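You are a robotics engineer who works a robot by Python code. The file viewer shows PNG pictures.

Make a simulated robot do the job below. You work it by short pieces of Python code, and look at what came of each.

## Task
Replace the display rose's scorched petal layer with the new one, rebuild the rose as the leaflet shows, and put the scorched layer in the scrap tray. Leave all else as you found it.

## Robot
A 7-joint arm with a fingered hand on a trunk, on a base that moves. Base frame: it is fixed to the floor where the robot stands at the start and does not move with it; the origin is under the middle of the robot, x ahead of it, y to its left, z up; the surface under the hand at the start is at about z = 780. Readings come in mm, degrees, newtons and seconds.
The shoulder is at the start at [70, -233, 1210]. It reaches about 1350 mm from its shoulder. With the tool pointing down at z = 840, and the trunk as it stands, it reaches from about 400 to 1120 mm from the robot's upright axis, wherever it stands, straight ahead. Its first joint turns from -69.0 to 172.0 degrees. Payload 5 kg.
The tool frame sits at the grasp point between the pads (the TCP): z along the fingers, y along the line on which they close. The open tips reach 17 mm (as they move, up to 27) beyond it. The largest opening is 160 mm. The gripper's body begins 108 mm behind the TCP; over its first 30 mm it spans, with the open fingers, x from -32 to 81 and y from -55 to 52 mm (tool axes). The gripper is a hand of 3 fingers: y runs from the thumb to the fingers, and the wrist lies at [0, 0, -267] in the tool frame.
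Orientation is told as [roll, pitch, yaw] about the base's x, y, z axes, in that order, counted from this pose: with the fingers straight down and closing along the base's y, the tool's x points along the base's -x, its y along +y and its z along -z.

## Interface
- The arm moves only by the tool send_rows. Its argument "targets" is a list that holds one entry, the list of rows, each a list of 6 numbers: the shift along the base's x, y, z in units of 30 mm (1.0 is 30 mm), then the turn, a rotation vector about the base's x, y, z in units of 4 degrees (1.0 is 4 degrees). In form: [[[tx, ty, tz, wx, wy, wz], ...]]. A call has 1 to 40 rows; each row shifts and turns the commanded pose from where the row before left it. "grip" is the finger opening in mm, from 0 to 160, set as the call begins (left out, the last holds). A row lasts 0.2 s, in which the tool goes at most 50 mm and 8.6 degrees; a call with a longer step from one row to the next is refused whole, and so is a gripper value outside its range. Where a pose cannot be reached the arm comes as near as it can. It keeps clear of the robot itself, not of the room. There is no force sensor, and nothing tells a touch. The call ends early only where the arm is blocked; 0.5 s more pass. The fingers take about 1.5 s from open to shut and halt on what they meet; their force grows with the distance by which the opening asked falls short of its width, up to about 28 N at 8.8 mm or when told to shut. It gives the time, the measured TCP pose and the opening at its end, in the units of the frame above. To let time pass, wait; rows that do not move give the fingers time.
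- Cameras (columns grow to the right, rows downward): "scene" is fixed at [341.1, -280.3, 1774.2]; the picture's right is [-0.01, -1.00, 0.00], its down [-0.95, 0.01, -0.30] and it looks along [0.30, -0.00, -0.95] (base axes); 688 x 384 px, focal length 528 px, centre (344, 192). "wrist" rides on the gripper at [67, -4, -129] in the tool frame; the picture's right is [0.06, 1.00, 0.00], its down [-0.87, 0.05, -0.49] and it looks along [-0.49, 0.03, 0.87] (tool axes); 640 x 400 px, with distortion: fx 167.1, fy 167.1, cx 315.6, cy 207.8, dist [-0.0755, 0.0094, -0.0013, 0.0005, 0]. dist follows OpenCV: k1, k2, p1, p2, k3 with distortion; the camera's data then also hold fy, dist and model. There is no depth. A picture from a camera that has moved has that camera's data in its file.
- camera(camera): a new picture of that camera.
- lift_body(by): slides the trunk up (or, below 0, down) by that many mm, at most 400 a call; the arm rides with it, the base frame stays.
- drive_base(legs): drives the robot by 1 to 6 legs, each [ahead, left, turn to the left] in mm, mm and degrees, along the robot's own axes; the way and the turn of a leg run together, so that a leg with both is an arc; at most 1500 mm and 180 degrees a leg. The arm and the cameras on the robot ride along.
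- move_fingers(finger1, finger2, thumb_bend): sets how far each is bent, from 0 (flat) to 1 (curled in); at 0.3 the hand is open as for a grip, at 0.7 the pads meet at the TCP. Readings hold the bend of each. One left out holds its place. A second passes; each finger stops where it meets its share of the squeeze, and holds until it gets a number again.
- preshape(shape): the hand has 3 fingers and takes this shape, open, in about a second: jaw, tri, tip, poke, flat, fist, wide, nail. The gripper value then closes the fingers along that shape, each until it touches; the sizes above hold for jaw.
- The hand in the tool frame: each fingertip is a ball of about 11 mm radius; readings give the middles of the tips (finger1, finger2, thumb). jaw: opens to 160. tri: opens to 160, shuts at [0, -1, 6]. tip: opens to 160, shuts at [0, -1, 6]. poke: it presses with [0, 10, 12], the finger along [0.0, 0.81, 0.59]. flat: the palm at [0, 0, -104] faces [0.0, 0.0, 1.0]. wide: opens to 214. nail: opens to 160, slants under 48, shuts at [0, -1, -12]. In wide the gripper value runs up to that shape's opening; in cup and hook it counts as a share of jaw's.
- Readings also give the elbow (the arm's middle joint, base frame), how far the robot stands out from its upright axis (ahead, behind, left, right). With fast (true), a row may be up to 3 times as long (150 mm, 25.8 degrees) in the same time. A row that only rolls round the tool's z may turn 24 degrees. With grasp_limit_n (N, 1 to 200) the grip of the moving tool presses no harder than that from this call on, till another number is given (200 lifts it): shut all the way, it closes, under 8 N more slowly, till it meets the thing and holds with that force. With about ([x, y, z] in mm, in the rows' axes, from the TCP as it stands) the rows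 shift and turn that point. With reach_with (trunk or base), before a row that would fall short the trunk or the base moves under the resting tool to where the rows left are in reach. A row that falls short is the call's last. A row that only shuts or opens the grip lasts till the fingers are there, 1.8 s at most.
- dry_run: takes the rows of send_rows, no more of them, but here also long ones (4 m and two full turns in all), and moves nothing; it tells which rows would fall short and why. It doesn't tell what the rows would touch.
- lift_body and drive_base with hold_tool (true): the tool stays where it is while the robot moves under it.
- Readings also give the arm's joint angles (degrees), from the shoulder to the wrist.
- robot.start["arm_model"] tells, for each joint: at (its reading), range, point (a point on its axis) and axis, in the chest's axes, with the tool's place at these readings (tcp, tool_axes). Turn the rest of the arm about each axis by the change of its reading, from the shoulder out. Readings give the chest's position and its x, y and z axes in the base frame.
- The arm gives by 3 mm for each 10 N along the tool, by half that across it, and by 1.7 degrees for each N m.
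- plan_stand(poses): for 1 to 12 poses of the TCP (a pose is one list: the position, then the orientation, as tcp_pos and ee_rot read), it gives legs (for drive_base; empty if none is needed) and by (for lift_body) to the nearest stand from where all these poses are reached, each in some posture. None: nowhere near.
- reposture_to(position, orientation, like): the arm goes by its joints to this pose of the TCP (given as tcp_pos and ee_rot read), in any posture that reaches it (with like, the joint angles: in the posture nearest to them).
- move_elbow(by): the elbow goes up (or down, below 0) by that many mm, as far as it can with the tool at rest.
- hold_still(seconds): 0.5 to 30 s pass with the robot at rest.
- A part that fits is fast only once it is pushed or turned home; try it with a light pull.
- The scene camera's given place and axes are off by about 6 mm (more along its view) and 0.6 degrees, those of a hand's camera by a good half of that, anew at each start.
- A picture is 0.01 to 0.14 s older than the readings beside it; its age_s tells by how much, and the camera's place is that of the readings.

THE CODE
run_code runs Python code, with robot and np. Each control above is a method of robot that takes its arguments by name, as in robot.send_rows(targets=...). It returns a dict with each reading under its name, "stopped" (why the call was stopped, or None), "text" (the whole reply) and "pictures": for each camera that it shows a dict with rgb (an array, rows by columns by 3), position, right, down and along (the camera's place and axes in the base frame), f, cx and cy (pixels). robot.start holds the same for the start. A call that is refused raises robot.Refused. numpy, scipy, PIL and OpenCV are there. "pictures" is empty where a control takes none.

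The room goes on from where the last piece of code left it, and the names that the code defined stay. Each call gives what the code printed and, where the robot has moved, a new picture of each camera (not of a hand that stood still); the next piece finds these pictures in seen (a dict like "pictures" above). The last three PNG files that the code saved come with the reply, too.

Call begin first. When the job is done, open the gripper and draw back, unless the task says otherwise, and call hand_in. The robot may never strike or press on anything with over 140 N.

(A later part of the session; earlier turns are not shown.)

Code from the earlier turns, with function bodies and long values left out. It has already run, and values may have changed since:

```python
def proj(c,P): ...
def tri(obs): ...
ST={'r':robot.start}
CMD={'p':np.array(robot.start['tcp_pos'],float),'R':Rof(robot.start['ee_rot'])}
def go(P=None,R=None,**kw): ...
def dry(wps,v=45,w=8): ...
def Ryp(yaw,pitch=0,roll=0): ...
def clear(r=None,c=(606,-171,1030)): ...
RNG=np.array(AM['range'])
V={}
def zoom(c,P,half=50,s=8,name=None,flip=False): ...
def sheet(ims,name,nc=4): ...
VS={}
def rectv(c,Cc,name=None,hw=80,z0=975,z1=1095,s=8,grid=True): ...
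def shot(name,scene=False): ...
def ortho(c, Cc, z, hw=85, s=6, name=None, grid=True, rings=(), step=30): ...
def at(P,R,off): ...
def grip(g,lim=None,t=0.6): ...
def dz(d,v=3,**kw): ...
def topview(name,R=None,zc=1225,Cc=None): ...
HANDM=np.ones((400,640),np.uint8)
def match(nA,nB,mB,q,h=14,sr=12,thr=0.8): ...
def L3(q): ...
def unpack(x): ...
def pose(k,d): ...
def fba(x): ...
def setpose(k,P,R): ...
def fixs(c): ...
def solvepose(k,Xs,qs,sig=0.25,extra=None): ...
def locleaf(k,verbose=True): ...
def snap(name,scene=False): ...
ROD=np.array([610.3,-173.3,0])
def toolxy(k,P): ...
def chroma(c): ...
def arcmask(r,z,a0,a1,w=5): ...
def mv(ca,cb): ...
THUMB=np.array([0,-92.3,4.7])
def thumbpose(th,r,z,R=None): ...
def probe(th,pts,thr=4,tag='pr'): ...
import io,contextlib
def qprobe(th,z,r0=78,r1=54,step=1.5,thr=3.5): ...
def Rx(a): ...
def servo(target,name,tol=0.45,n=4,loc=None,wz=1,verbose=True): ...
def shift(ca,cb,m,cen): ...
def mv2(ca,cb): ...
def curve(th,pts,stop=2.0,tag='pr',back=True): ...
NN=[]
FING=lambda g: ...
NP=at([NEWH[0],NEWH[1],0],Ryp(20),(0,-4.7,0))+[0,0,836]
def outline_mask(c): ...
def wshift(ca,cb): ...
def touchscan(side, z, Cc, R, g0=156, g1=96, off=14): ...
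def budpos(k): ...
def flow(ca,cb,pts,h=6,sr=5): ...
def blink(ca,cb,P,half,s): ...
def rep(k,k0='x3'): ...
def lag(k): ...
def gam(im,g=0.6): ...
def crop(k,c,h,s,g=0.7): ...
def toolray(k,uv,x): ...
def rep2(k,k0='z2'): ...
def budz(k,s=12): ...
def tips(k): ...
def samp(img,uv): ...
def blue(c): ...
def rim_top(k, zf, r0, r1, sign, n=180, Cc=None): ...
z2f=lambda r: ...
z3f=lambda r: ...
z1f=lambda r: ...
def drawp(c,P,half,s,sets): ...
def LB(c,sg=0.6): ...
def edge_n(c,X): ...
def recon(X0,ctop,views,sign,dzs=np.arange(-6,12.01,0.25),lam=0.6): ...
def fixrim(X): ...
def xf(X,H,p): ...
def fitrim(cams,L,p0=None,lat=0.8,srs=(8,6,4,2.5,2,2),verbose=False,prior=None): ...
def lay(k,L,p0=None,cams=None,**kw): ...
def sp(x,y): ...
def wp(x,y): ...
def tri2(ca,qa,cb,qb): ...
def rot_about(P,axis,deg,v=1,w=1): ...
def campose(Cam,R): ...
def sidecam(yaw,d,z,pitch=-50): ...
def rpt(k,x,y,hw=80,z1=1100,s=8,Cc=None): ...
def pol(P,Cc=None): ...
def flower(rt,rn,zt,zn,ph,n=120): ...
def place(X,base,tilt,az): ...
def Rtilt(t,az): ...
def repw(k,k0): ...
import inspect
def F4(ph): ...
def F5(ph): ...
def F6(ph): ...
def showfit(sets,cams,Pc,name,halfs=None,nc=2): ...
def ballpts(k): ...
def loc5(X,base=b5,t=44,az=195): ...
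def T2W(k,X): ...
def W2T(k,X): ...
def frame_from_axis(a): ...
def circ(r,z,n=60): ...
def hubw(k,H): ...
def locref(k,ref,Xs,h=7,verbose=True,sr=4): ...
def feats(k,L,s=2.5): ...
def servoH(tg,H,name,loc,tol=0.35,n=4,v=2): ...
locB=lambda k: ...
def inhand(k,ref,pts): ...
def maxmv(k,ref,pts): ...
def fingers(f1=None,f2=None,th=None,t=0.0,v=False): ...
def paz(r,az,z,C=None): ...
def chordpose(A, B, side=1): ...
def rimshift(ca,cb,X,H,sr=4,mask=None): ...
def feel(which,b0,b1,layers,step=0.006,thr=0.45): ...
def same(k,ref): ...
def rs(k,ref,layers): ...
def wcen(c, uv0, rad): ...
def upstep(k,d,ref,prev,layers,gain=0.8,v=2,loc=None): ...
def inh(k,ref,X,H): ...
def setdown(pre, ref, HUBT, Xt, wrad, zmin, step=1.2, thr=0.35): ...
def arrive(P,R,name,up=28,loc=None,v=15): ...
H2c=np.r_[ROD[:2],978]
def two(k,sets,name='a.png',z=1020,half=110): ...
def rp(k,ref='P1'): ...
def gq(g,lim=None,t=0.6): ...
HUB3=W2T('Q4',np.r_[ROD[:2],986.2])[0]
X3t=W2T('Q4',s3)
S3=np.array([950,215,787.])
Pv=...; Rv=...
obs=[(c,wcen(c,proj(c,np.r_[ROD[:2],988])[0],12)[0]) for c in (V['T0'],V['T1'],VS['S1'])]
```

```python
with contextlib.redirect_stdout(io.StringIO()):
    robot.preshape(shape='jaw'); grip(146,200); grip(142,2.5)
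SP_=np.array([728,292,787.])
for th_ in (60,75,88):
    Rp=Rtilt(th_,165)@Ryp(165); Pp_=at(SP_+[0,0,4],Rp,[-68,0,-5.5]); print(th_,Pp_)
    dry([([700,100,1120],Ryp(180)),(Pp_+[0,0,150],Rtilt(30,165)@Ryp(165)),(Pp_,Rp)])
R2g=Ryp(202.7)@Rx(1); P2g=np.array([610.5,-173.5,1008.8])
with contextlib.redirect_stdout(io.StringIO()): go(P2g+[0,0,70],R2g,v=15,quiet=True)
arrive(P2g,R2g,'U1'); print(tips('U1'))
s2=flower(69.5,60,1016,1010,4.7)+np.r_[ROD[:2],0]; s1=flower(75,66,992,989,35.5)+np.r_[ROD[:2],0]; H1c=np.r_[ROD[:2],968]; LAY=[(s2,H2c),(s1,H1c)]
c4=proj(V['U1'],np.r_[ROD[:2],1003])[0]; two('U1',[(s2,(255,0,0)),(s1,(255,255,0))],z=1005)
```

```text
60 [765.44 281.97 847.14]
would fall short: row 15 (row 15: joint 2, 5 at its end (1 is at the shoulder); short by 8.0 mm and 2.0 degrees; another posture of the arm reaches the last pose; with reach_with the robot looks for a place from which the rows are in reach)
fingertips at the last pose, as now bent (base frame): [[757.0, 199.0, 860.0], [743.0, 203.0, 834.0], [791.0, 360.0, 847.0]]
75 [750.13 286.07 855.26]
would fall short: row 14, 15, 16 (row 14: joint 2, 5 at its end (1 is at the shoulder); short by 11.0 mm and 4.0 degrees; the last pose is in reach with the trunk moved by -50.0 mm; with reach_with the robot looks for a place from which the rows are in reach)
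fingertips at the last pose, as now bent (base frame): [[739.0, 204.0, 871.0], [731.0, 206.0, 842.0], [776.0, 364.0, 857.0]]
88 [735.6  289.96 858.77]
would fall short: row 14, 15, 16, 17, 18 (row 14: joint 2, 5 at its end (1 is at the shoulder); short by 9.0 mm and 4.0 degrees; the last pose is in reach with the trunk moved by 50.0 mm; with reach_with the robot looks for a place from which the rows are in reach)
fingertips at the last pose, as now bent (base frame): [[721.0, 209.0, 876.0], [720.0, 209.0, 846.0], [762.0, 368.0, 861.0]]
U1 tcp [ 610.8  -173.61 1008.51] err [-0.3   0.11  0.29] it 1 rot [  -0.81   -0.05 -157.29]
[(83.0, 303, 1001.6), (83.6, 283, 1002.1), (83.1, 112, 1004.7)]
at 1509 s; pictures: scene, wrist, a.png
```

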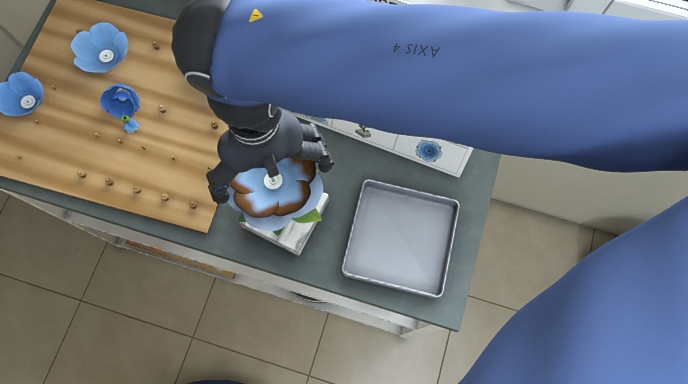

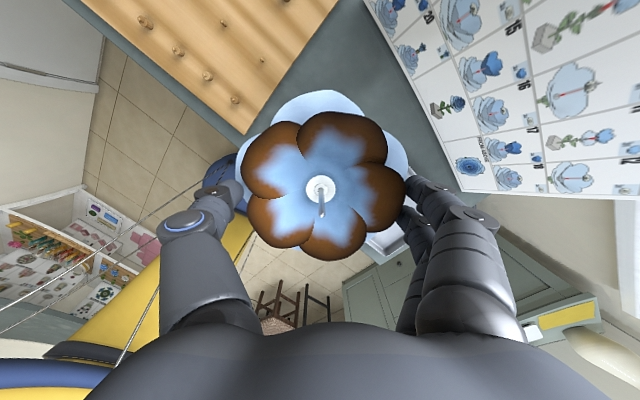

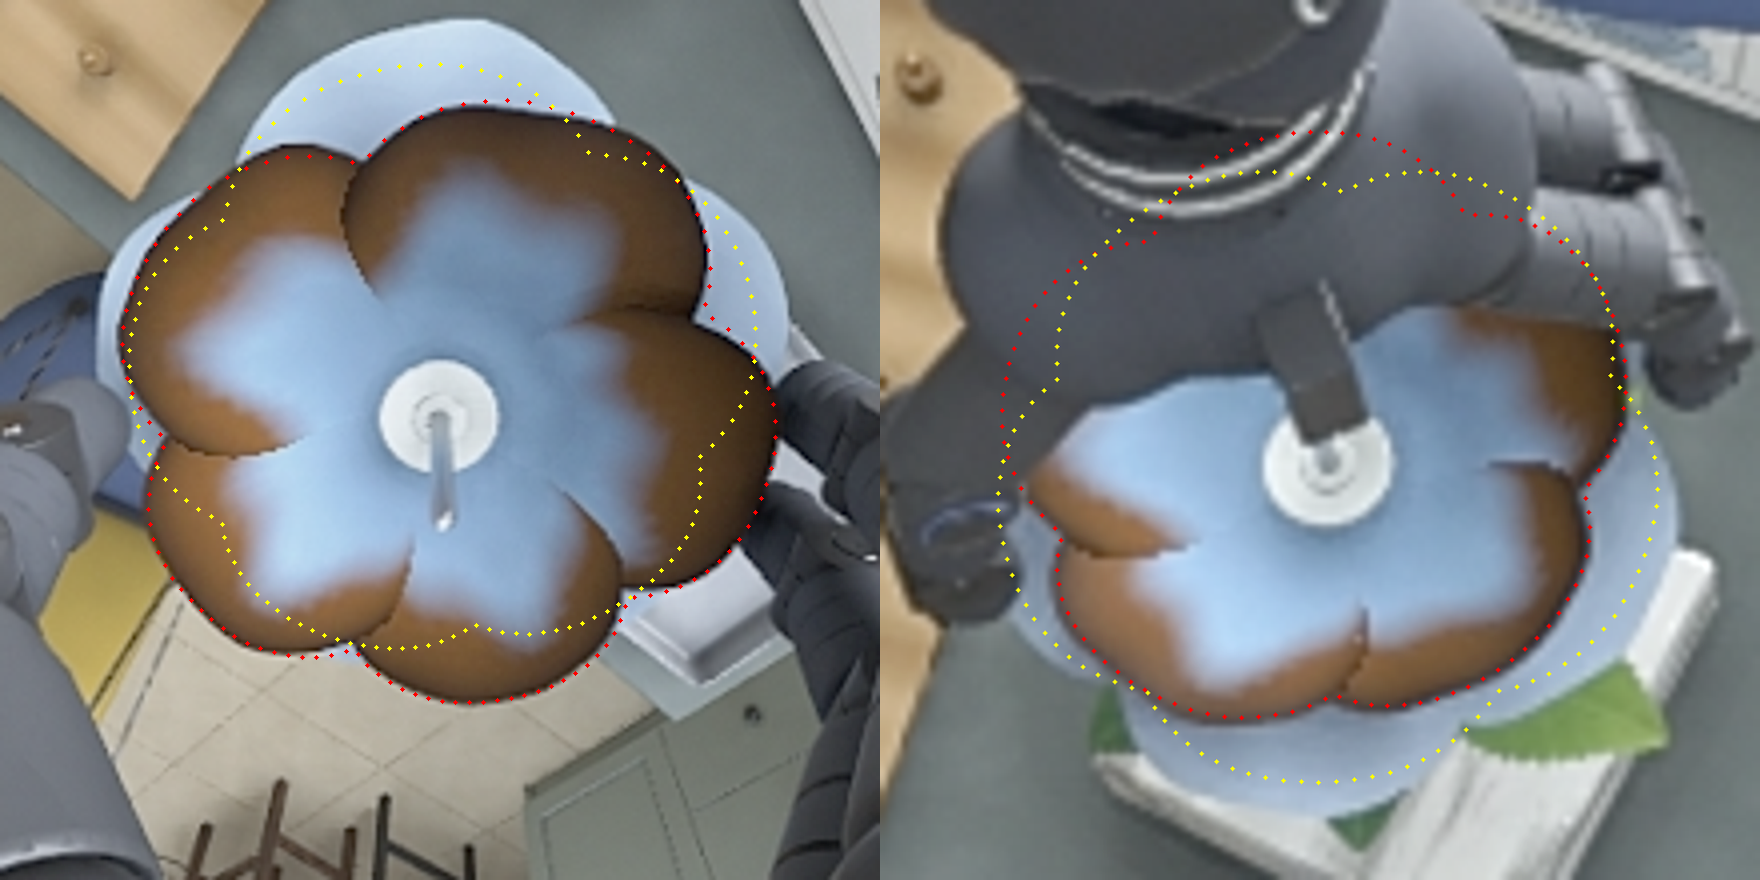

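```python
R2g=Ryp(202.7)@Rx(-0.3); P2g=np.array([610.4,-173.3,1013.6])
with contextlib.redirect_stdout(io.StringIO()): go(CMD['p']+(P2g-V['U1']['tcp']),R2g@V['U1']['R'].T@CMD['R'],v=3,w=1,quiet=True)
servo(P2g,'U2',tol=0.5); print(tips('U2')); LAY=[(s2,H2c)]
for g_ in (133,128,124.5,121,117.5):
    r=gq(g_); snap('U3'); same('U3','U2'); o=rimshift(V['U2'],V['U3'],s2,H2c)
    print(g_,r['opening'],tips('U3'),rs('U3','U2',LAY))
    if o[0]>0.8 or r['opening']>g_+2: break
shot('U3',True); same('U3','U2'); two('U3',[(s2,(255,0,0))],z=1005)
```

```text
U2 tcp [ 610.2  -173.33 1014.06] err [ 0.2   0.03 -0.46] it 2 rot [   0.04    0.08 -157.34]
[(82.5, 303, 1008.3), (83.3, 282, 1008.8), (83.5, 112, 1009.0)]
133 133.6 [(78.6, 304, 1007.0), (78.3, 281, 1006.8), (79.2, 113, 1008.8)] [tilt 0.0 az 236 rot 0.0 n 115]
128 128.1 [(76.7, 304, 1007.4), (75.9, 281, 1008.7), (76.4, 113, 1008.9)] [tilt 0.0 az 268 rot -0.0 n 113]
124.5 125.1 [(73.8, 304, 1007.5), (74.4, 281, 1008.5), (73.9, 113, 1008.9)] [tilt 0.0 az 187 rot 0.0 n 114]
121 119.8 [(71.9, 305, 1008.8), (71.9, 281, 1006.4), (70.7, 112, 1009.7)] [tilt 1.0 az 93 rot 0.0 n 111]
at 1519 s; pictures: scene, wrist, a.png
```

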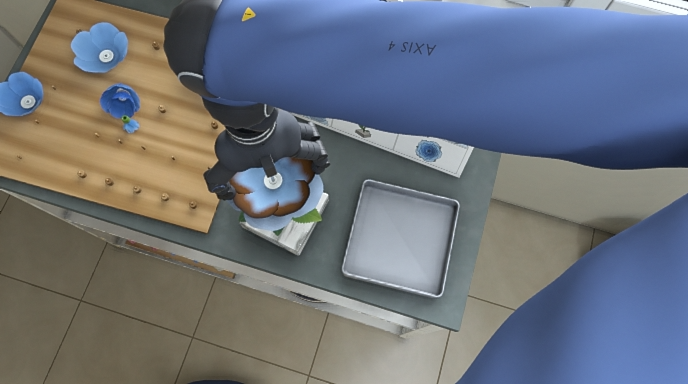

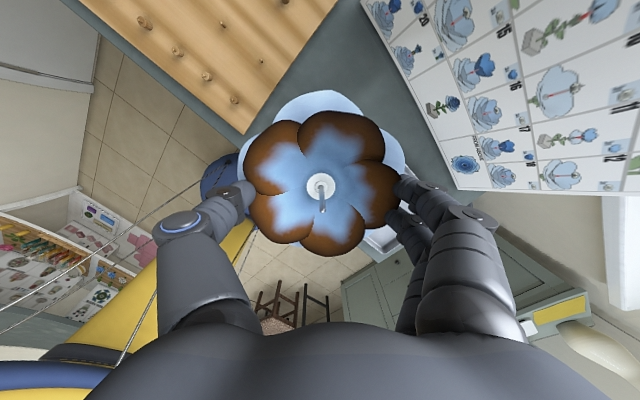

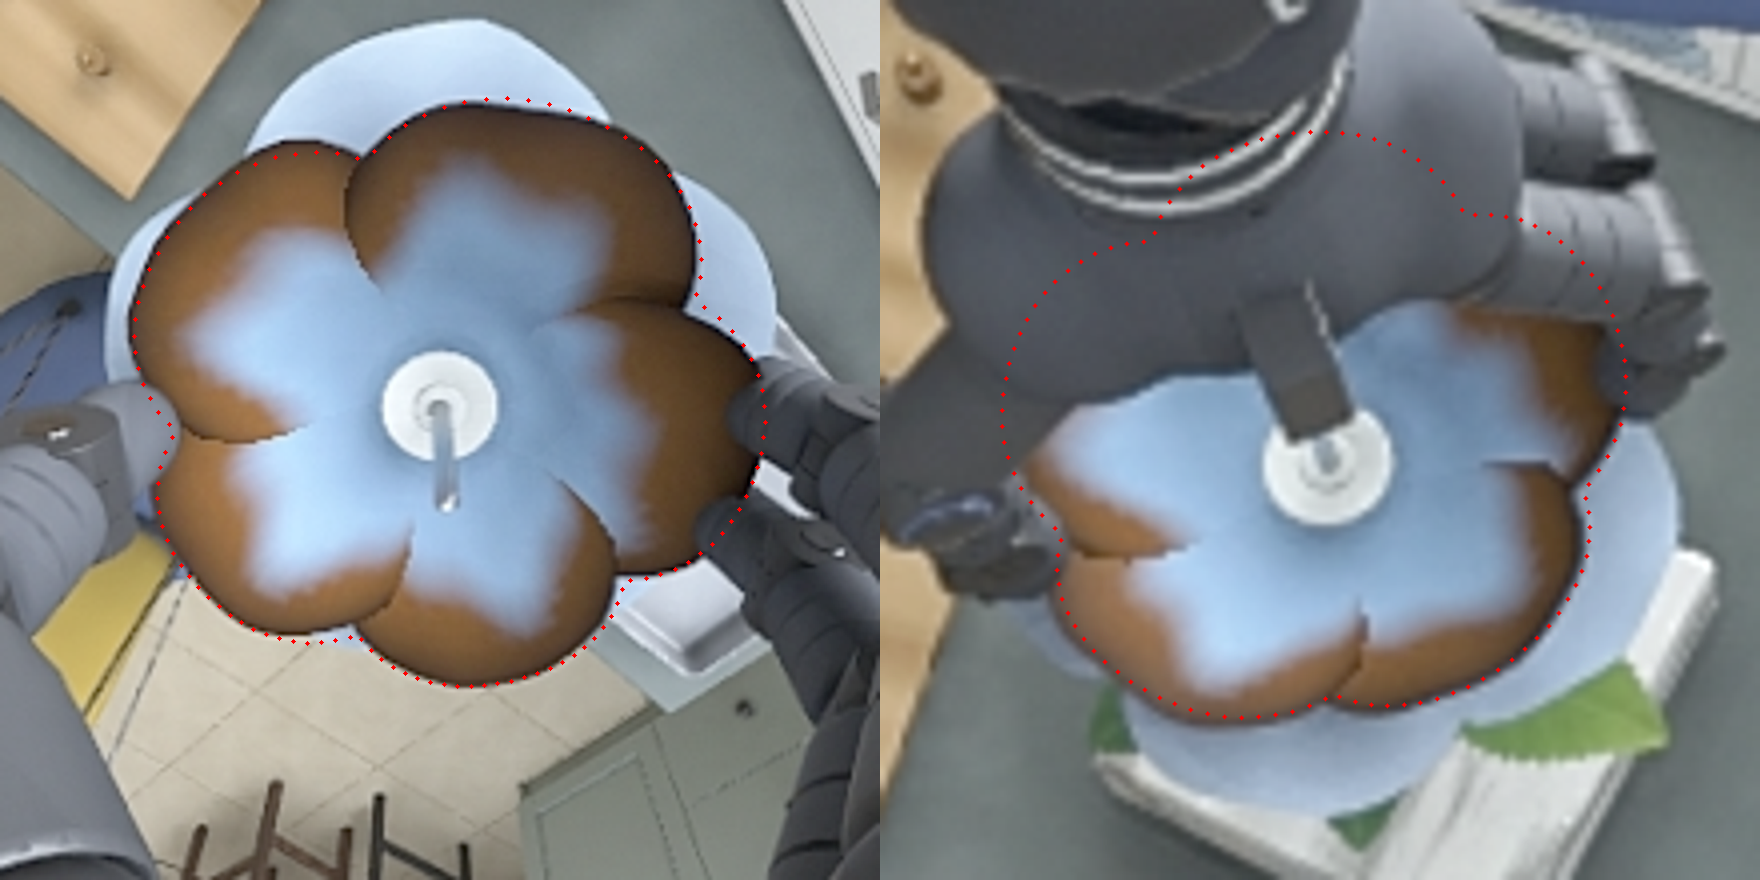

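```python
gq(130); P2g=np.array([610.4,-173.3,1010.6])+R2g[:,1]*0.8
servo(P2g,'U4',tol=0.5); print(tips('U4'),rs('U4','U2',LAY))
for g_ in (123,119.5,108):
    r=gq(g_,3,0.8); snap('U5'); same('U5','U4')
    print(g_,r['opening'],tips('U5'),rs('U5','U4',LAY))
shot('U5',True); same('U5','U4'); two('U5',[(s2,(255,0,0))],z=1005)
```

```text
U4 tcp [ 610.9  -174.24 1010.93] err [-0.19  0.2  -0.33] it 3 rot [  -0.01    0.07 -157.32]
[(76.9, 304, 1005.3), (78.0, 282, 1004.6), (76.0, 112, 1006.3)] [tilt 0.5 az 337 rot -0.2 n 110]
123 123.3 [(74.4, 305, 1004.3), (74.1, 281, 1003.9), (70.8, 113, 1006.2)] [tilt 2.0 az 297 rot 0.3 n 112]
119.5 121.6 [(74.4, 305, 1005.2), (73.4, 282, 1004.8), (70.8, 113, 1006.2)] [tilt 1.2 az 297 rot 0.5 n 111]
108 121.6 [(74.4, 305, 1005.2), (73.4, 282, 1004.8), (70.8, 113, 1006.2)] [tilt 1.4 az 298 rot 0.5 n 111]
at 1530 s; pictures: scene, wrist, a.png
```

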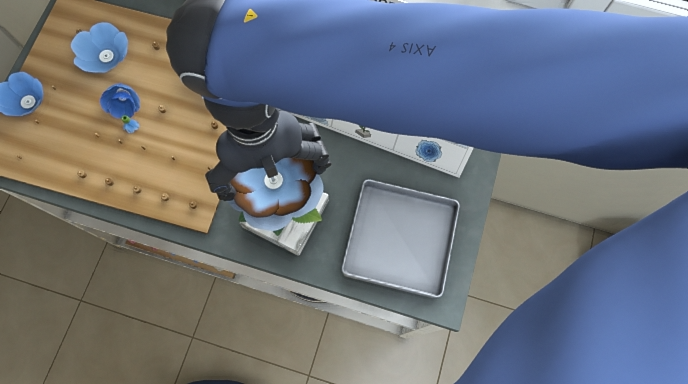

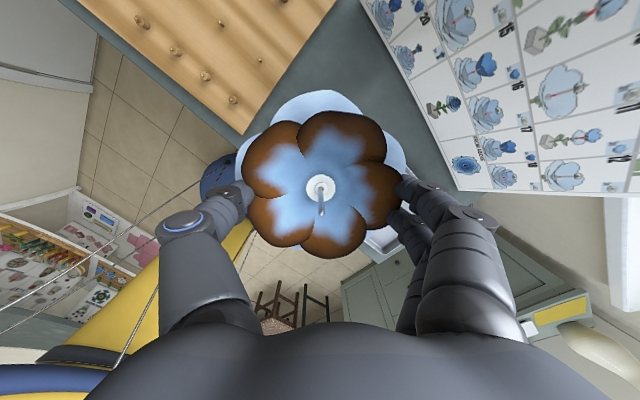

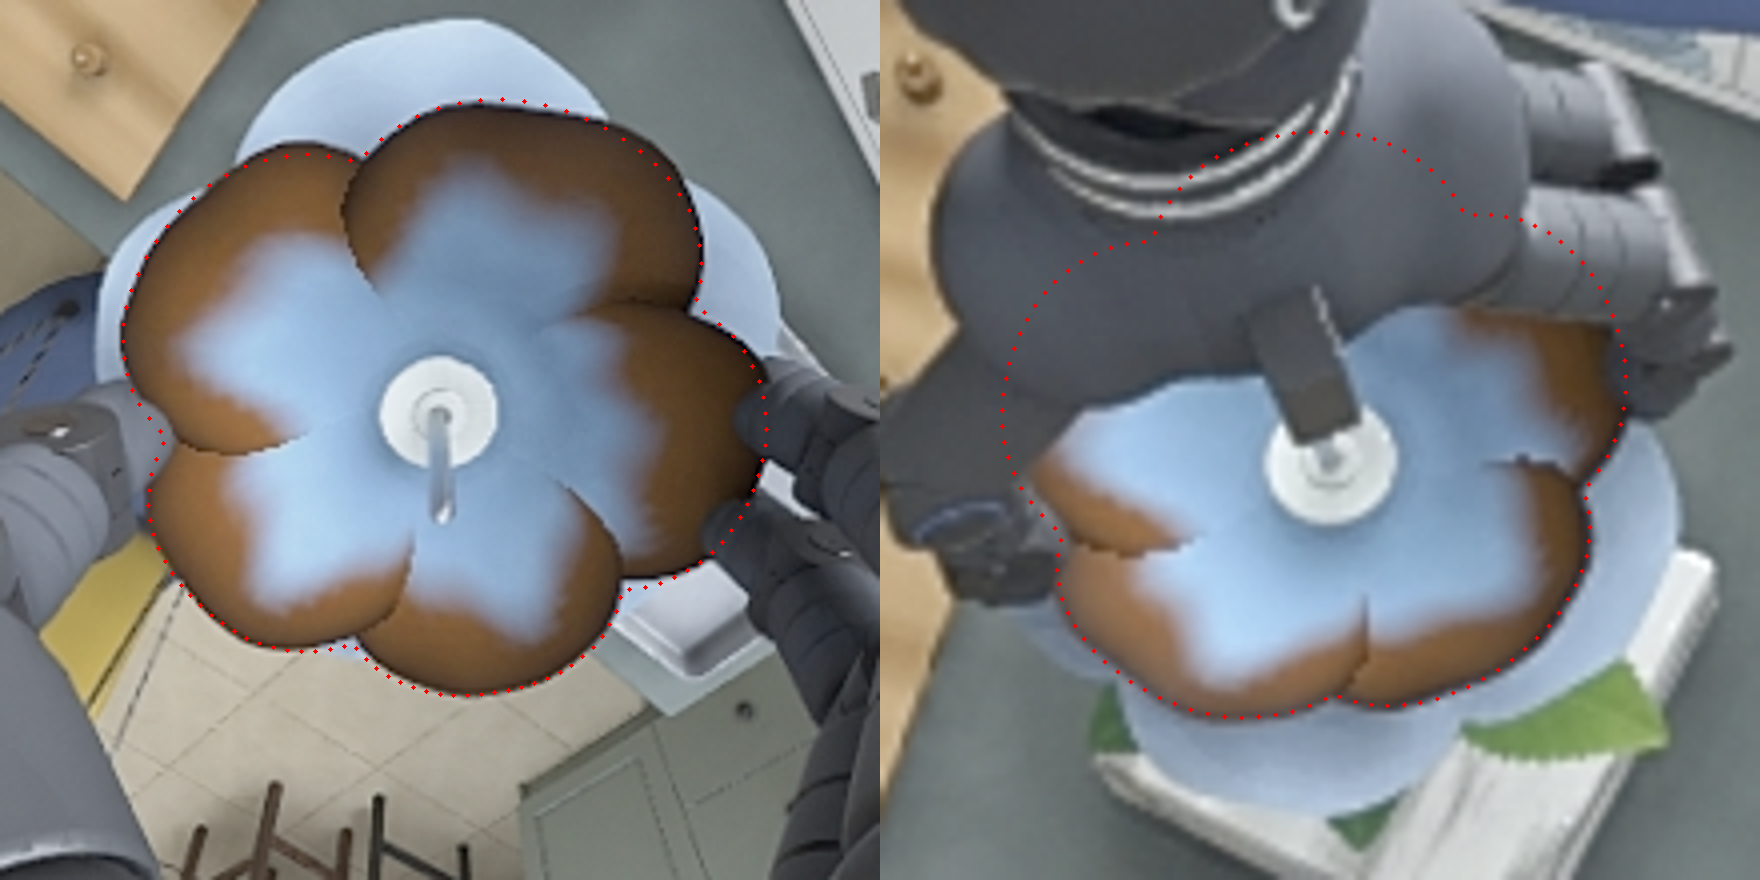

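```python
Pl=V['U5']['tcp'].copy(); HUB2=W2T('U5',np.r_[ROD[:2],976.9])[0]; X2t=W2T('U5',s2); G2R=V['U5']['R'].copy(); print(HUB2)
w0=wcen(V['U5'],proj(V['U5'],np.r_[ROD[:2],988])[0],13); prev='U5'
for i,d in enumerate([8,10,10,10,10]):
    k='W%d_'%i; upstep(k,d,'U5',prev,LAY); dw=wcen(V[k],w0[0],13)[0]-w0[0]; print('   ',dw,ST['r']['opening']); prev=k
    if np.abs(dw).max()>1.5: break
ims=[gam(zoom(V[k_],c4,110,4),0.75) for k_ in ('U5',k)]; sheet(ims,'a.png',2)
print(RNG,ST['r']['joint angles'])
```

```text
[-0.23 -1.1  34.03]
W0_ [-0.67 -0.16  7.04] [[15.2, 71.7, 5.7], [-14.4, 70.9, 6.1], [-0.4, -71.9, 4.7]] inhand [tilt 0.1 az 345 rot -0.0 n 115] world 
    [-0.06 -0.8 ] 121.5
W1_ [ 0.65 -0.36 17.56] [[15.2, 71.7, 5.7], [-14.4, 70.9, 6.1], [-0.4, -71.9, 4.7]] inhand [tilt 0.4 az 145 rot -0.1 n 107] world 
    [-0.61  0.59] 120.6
W2_ [-0.24  0.56 28.26] [[15.2, 71.7, 5.7], [-14.4, 70.9, 6.1], [-0.4, -71.9, 4.7]] inhand [tilt 0.6 az 281 rot 0.0 n 106] world 
    [0.13 0.59] 120.6
W3_ [-0.13 -0.09 37.83] [[15.2, 71.7, 5.7], [-14.4, 70.9, 6.1], [-0.4, -71.9, 4.7]] inhand [tilt 0.4 az 286 rot 0.0 n 106] world 
    [-0.07  0.18] 120.6
W4_ [-0.57 -0.33 48.12] [[15.2, 71.7, 5.7], [-14.4, 70.9, 6.1], [-0.4, -71.9, 4.7]] inhand [tilt 0.5 az 281 rot -0.0 n 105] world 
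    [0.05 0.05] 120.6
[[ -66.  170.]
 [ -23.  147.]
 [-147.  147.]
 [   2.  144.]
 [ -84.   84.]
 [-115.  115.]
 [-172.  172.]] [117.8, 48.0, -124.6, 126.5, -69.0, 6.6, -128.7]
at 1540 s; pictures: scene, wrist, a.png
```

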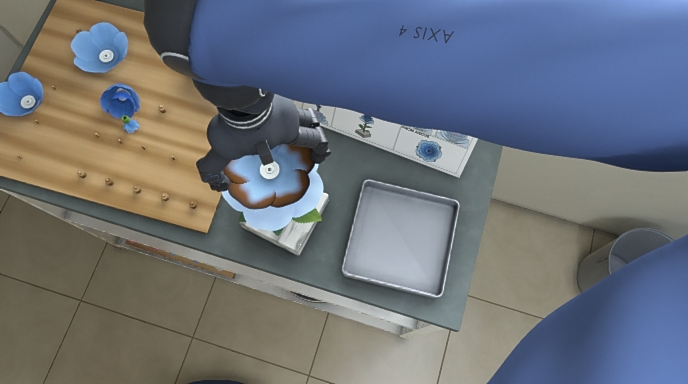

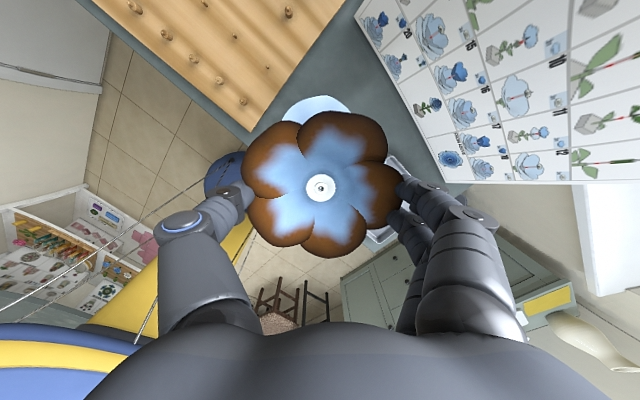

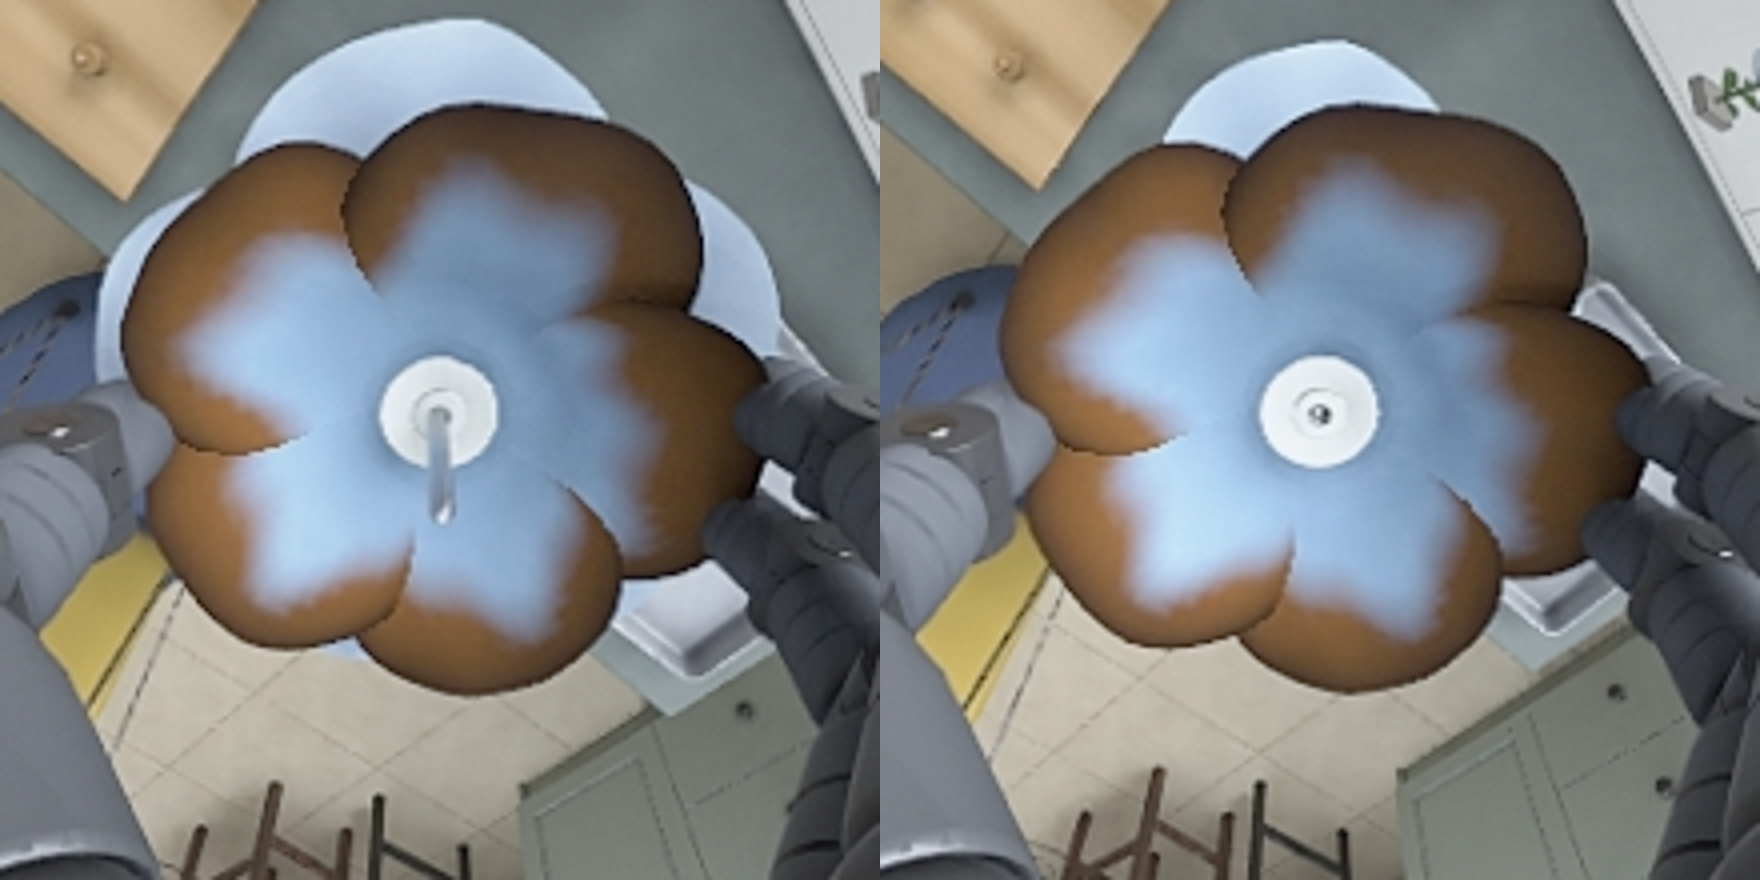

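```python
upstep('W5_',15,'U5',prev,LAY); upstep('W6_',55,'U5','W5_',LAY,v=6); print(wcen(V['W6_'],w0[0],13)[0]-w0[0])
with contextlib.redirect_stdout(io.StringIO()):
    go([680,20,1110],None,v=14,quiet=True); go([720,290,1000],None,v=16,quiet=True)
print(clear(),ST['r']['joint angles'],ST['r']['elbow'])
SP_=np.array([718,303,787.]); RIMT=np.array([-68,0,-4.]) 
def pourpose(th,az,h=4):
    Rp=Rtilt(th,az)@Ryp(az); return at(SP_+[0,0,h],Rp,RIMT),Rp
for az in (180,200,215,230):
    print('AZ',az); dry([(CMD['p'],Ryp(az)),pourpose(30,az,70),pourpose(45,az),pourpose(65,az),pourpose(88,az)],v=45,w=8)
```

```text
W5_ [ 0.54 -1.35 63.07] [[15.2, 71.7, 5.7], [-14.4, 70.9, 6.1], [-0.4, -71.9, 4.7]] inhand [tilt 0.7 az 282 rot -0.0 n 106] world 
W6_ [  0.85   0.3  118.13] [[15.2, 71.7, 5.7], [-14.4, 70.9, 6.1], [-0.4, -71.9, 4.7]] inhand [tilt 0.7 az 287 rot -0.0 n 106] world 
[0.18 0.47]
[489, 492, 537, 515, 478] [104.7, -0.6, -114.8, 90.6, -65.3, 14.1, -111.9] [615.5, -94.6, 1528.3]
AZ 180
would fall short: row 13, 14, 15 (row 13: joint 2, 5 at its end (1 is at the shoulder); short by 9.0 mm and 7.0 degrees; another posture of the arm reaches the last pose; with reach_with the robot looks for a place from which the rows are in reach)
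fingertips at the last pose, as now bent (base frame): [[732.0, 230.0, 876.0], [731.0, 230.0, 846.0], [731.0, 373.0, 861.0]]
AZ 200
every row is in reach
fingertips at the last pose, as now bent (base frame): [[756.0, 239.0, 876.0], [755.0, 239.0, 846.0], [706.0, 373.0, 861.0]]
AZ 215
would fall short: row 12, 13, 14 (row 12: joint 3, 7 at its end (1 is at the shoulder); short by 6.0 mm and 4.0 degrees; another posture of the arm reaches the last pose; with reach_with the robot looks for a place from which the rows are in reach)
fingertips at the last pose, as now bent (base frame): [[771.0, 250.0, 876.0], [770.0, 250.0, 846.0], [688.0, 367.0, 861.0]]
AZ 230
would fall short: row 14, 15, 16 (row 14: joint 3, 7 at its end (1 is at the shoulder); short by 10.0 mm and 8.0 degrees; another posture of the arm reaches the last pose; with reach_with the robot looks for a place from which the rows are in reach)
fingertips at the last pose, as now bent (base frame): [[782.0, 266.0, 876.0], [781.0, 265.0, 846.0], [672.0, 356.0, 861.0]]
at 1553 s; pictures: scene, wrist
```

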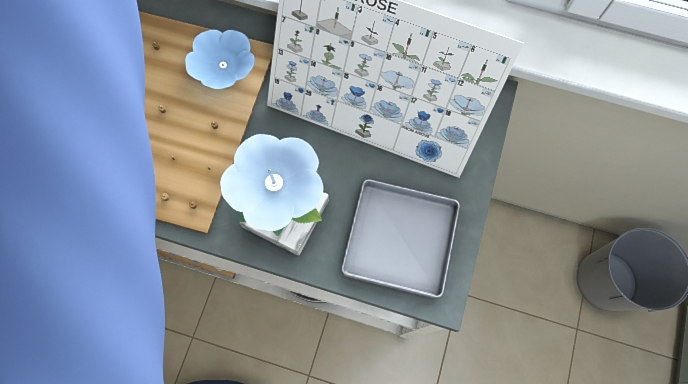

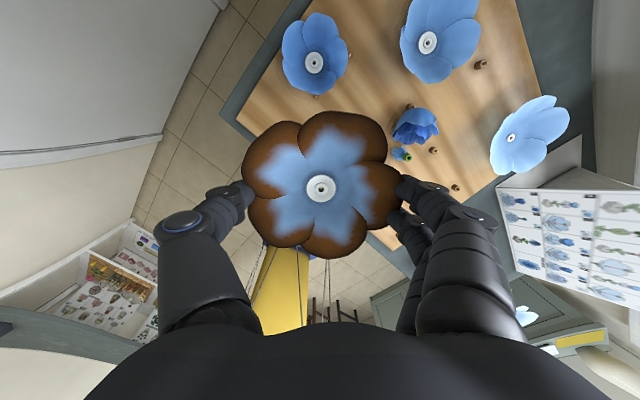

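```python
SP_=np.array([709,289,787.])
def quietgo(*a,**k):
    with contextlib.redirect_stdout(io.StringIO()): return go(*a,quiet=True,**k)
quietgo(*pourpose(15,200,130),v=10,w=2); quietgo(*pourpose(30,200,75),v=8,w=2); shot('X0')
def pinfo(k): print(k,'rim',T2W(k,RIMT)[0]-SP_,'wash',wcen(V[k],w0[0],13)[0]-w0[0],'L2',inh(k,'U5',s2,H2c),ST['r']['opening'],ST['r']['joint angles'],clear())
pinfo('X0')
quietgo(*pourpose(42,200,45),v=6,w=1.5); shot('X1'); pinfo('X1')
quietgo(*pourpose(52,200,14),v=5,w=1.5); shot('X2',True); pinfo('X2')
ims=[gam(zoom(V[k_],c4,110,4),0.7) for k_ in ('X1','X2')]; sheet(ims,'a.png',2)
```

```text
X0 rim [-0.29 -2.12 78.08] wash [0.34 1.62] L2 [  0.87 291.2   -0.02 106.  ] 120.6 [97.6, 0.2, -122.8, 98.8, -49.6, -26.3, -104.6] [427, 396, 451, 451, 454]
X1 rim [-0.42 -0.51 47.61] wash [0.66 9.17] L2 [  0.95 288.45   0.05 103.  ] 120.6 [95.1, 0.0, -126.9, 103.2, -44.1, -44.0, -103.6] [404, 360, 422, 423, 433]
X2 rim [ 0.6  -0.6  15.89] wash [0.07 9.85] L2 [  1.04 287.27   0.   105.  ] 120.6 [91.5, 0.5, -129.5, 105.1, -37.6, -58.8, -107.5] [359, 313, 399, 411, 424]
at 1563 s; pictures: scene, wrist, a.png
```

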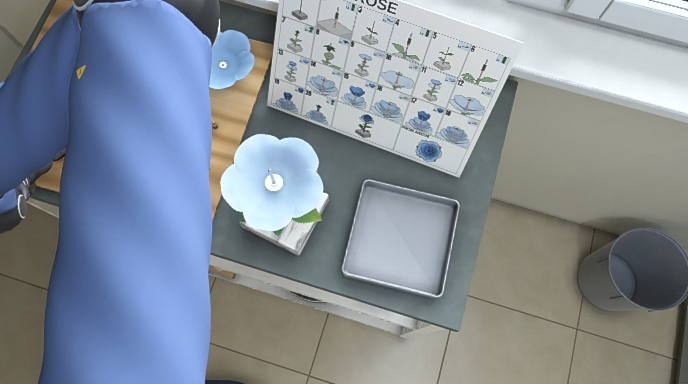

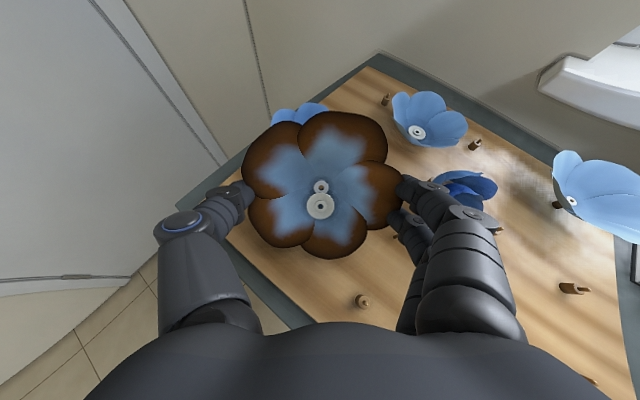

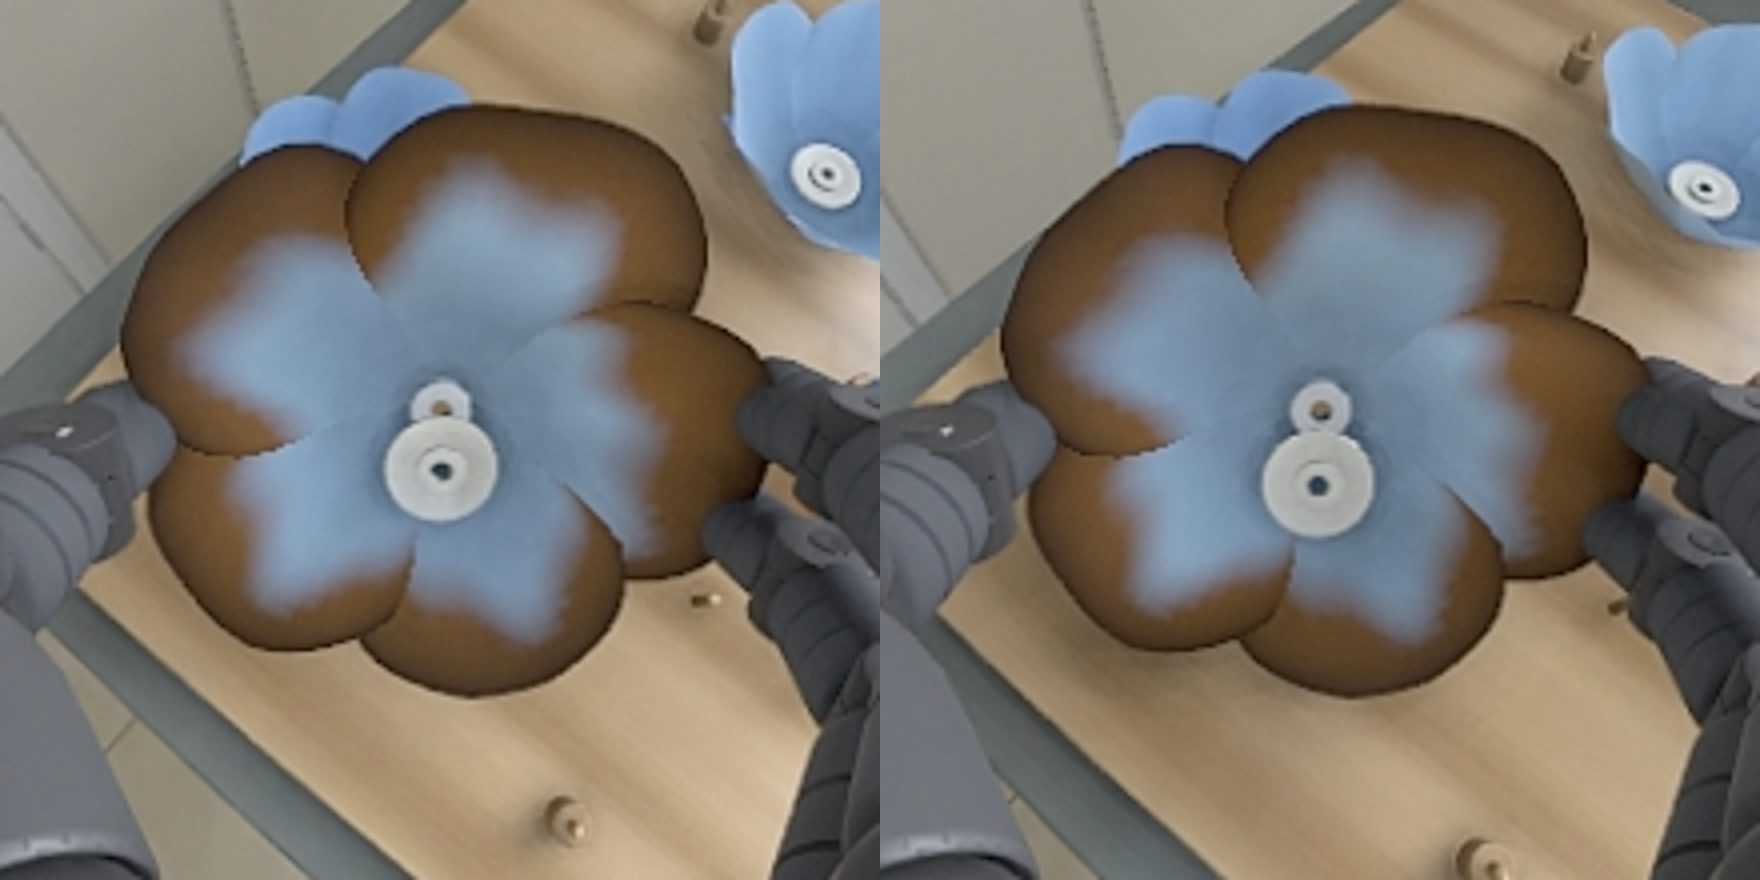

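```python
ks=[]
for th_,h in ((56,2),(61,1),(65,1),(69,1)):
    quietgo(*pourpose(th_,200,h),v=3,w=1); k='X%d'%th_; shot(k); ks.append(k); print(k,T2W(k,RIMT)[0]-SP_,inh(k,'U5',s2,H2c),ST['r']['opening'],ST['r']['joint angles'],clear())
ims=[gam(zoom(V[k_],c4+[0,25],100,4),0.7) for k_ in ks]; sheet(ims,'a.png',2)
```

```text
X56 [ 1.41 -1.6   4.54] [  1.09 288.71  -0.04 106.  ] 120.6 [91.2, -0.8, -133.5, 105.4, -31.5, -64.2, -108.9] [357, 303, 385, 407, 421]
X61 [ 0.05 -0.    3.34] [  1.24 285.56  -0.13 107.  ] 120.6 [91.5, -2.9, -137.1, 106.1, -27.0, -70.2, -109.1] [362, 305, 381, 408, 422]
X65 [-0.53 -1.03  3.27] [  1.21 287.63  -0.06 104.  ] 120.6 [92.2, -5.3, -141.1, 106.5, -22.9, -74.9, -108.2] [373, 309, 377, 407, 419]
X69 [ 0.26 -1.02  3.89] [  1.18 283.98   0.01 103.  ] 120.6 [92.1, -7.2, -143.6, 106.5, -21.1, -79.7, -107.1] [375, 310, 376, 408, 419]
at 1570 s; pictures: scene, wrist, a.png
```

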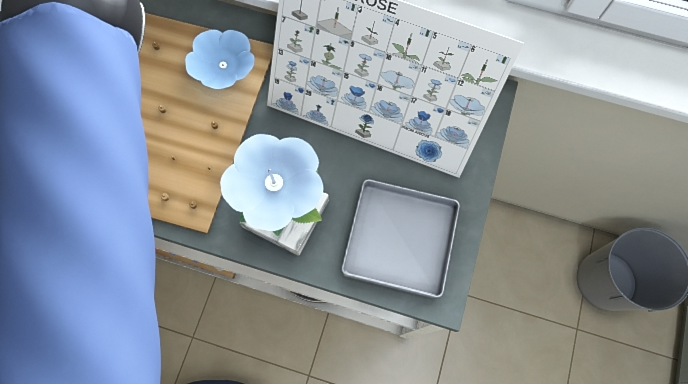

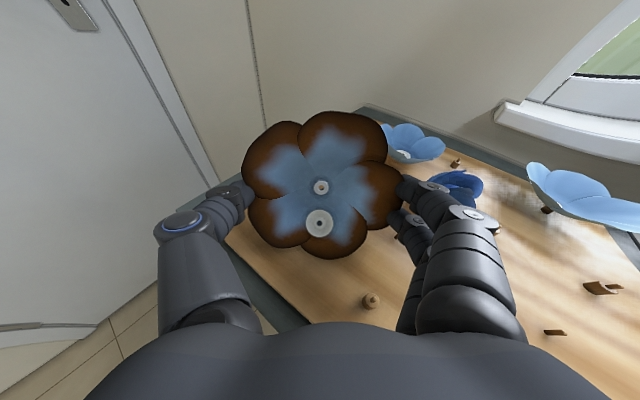

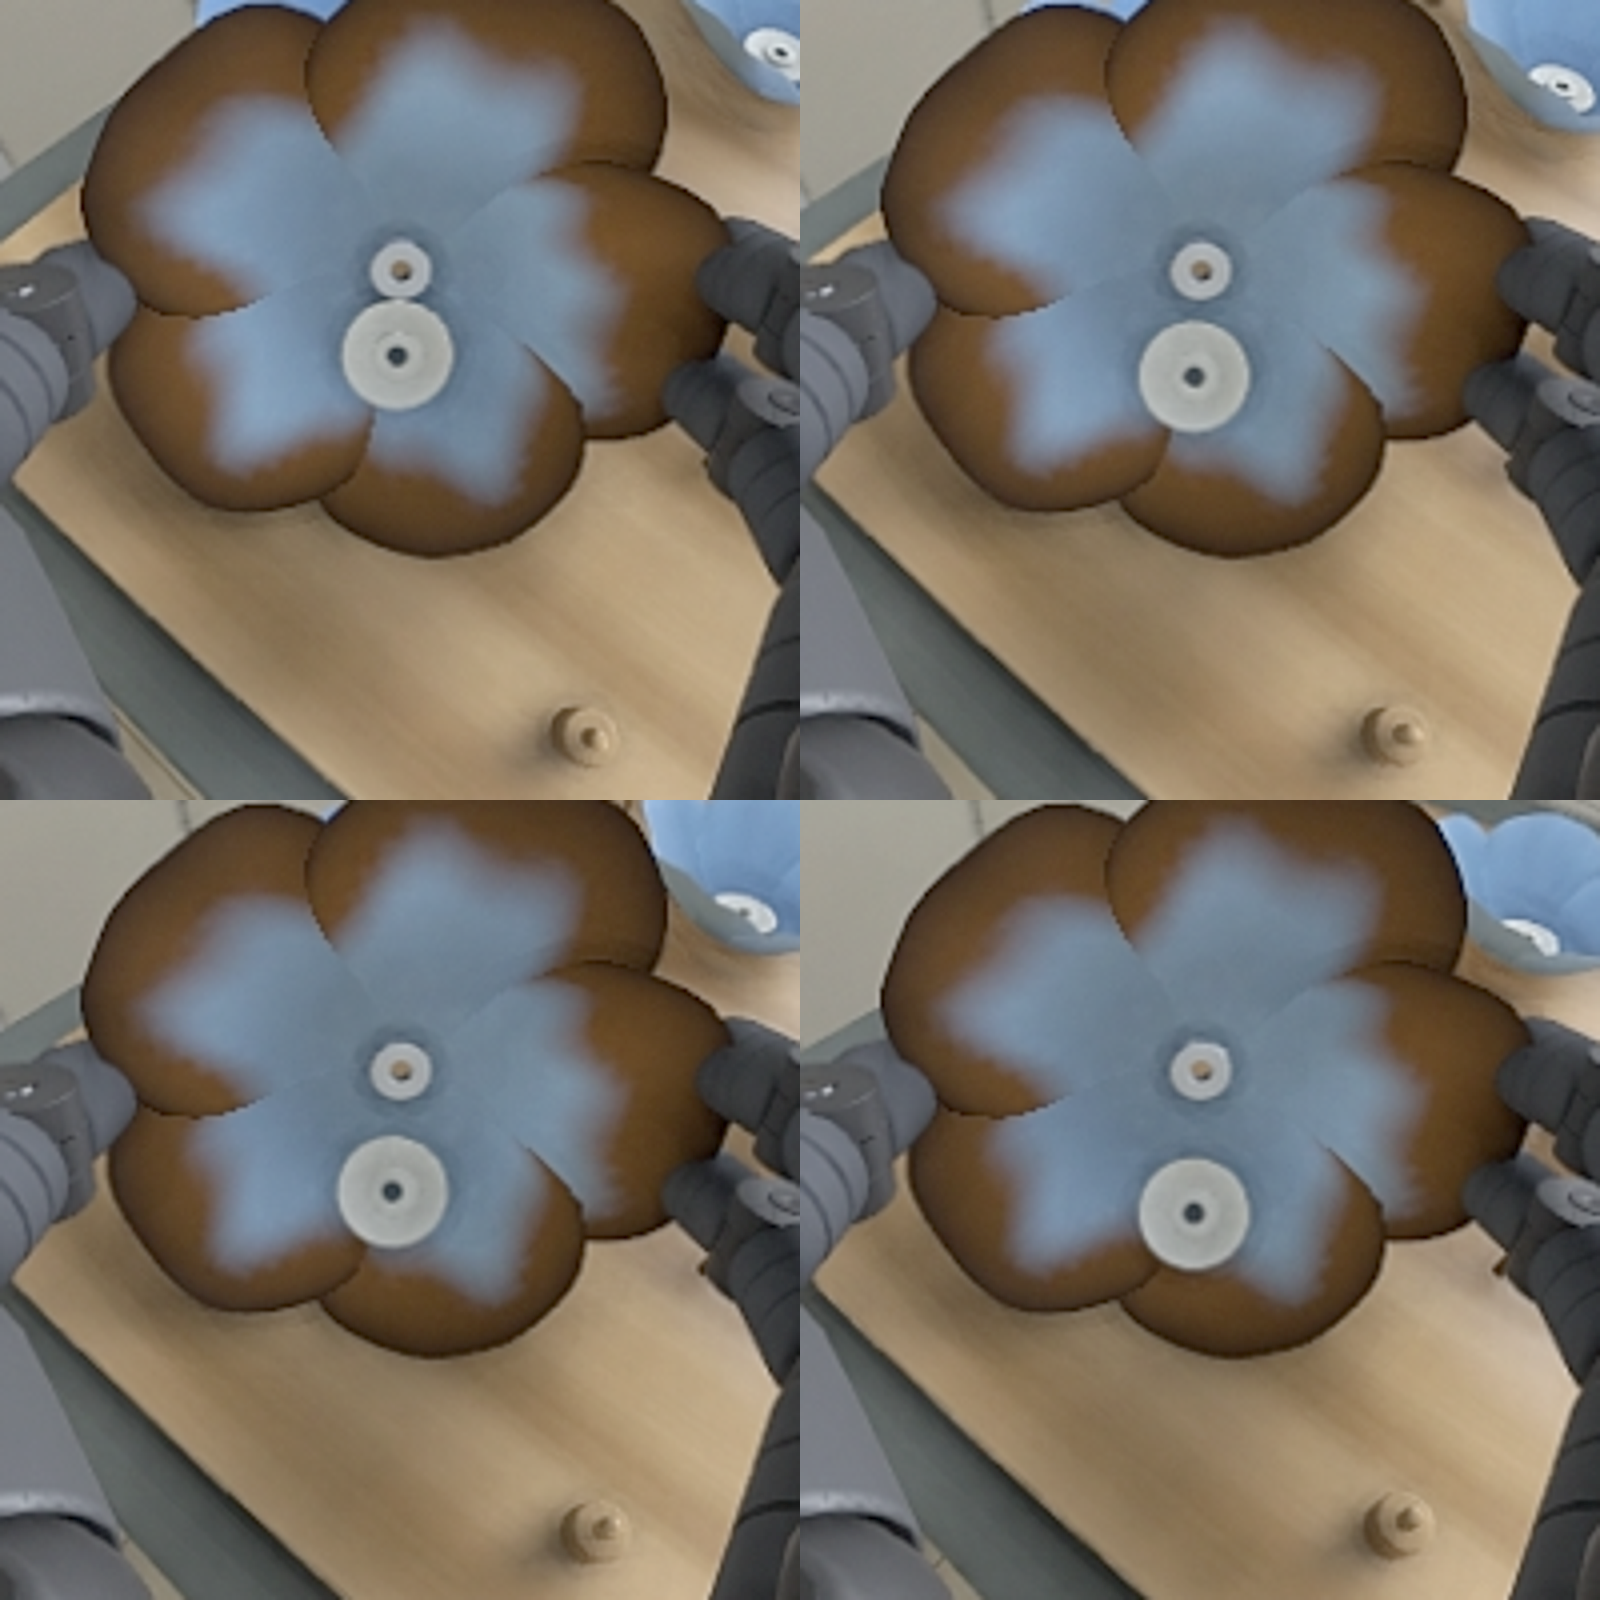

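```python
dry([pourpose(75,200,0),pourpose(82,200,0),pourpose(88,200,0)],w=3)
ks=[]
for th_,h in ((72,0),(75,0)):
    quietgo(*pourpose(th_,200,h),v=3,w=1); k='X%d'%th_; shot(k); ks.append(k); print(k,T2W(k,RIMT)[0]-SP_,inh(k,'U5',s2,H2c),ST['r']['opening'],ST['r']['joint angles'],clear())
ims=[gam(zoom(V[k_],c4+[0,25],100,4),0.7) for k_ in ks]; sheet(ims,'a.png',2)
```

```text
every row is in reach
fingertips at the last pose, as now bent (base frame): [[746.0, 225.0, 872.0], [745.0, 225.0, 842.0], [696.0, 359.0, 856.0]]
X72 [-0.04 -2.05  2.17] [  1.13 281.64  -0.02 108.  ] 120.6 [92.0, -9.2, -146.1, 106.3, -19.5, -83.1, -105.7] [380, 314, 377, 410, 421]
X75 [-0.92 -2.18  1.89] [  1.04 268.93   0.07  98.  ] 120.6 [91.2, -11.5, -146.5, 105.5, -32.0, -86.7, -92.4] [380, 325, 396, 411, 420]
at 1574 s; pictures: scene, wrist, a.png
```

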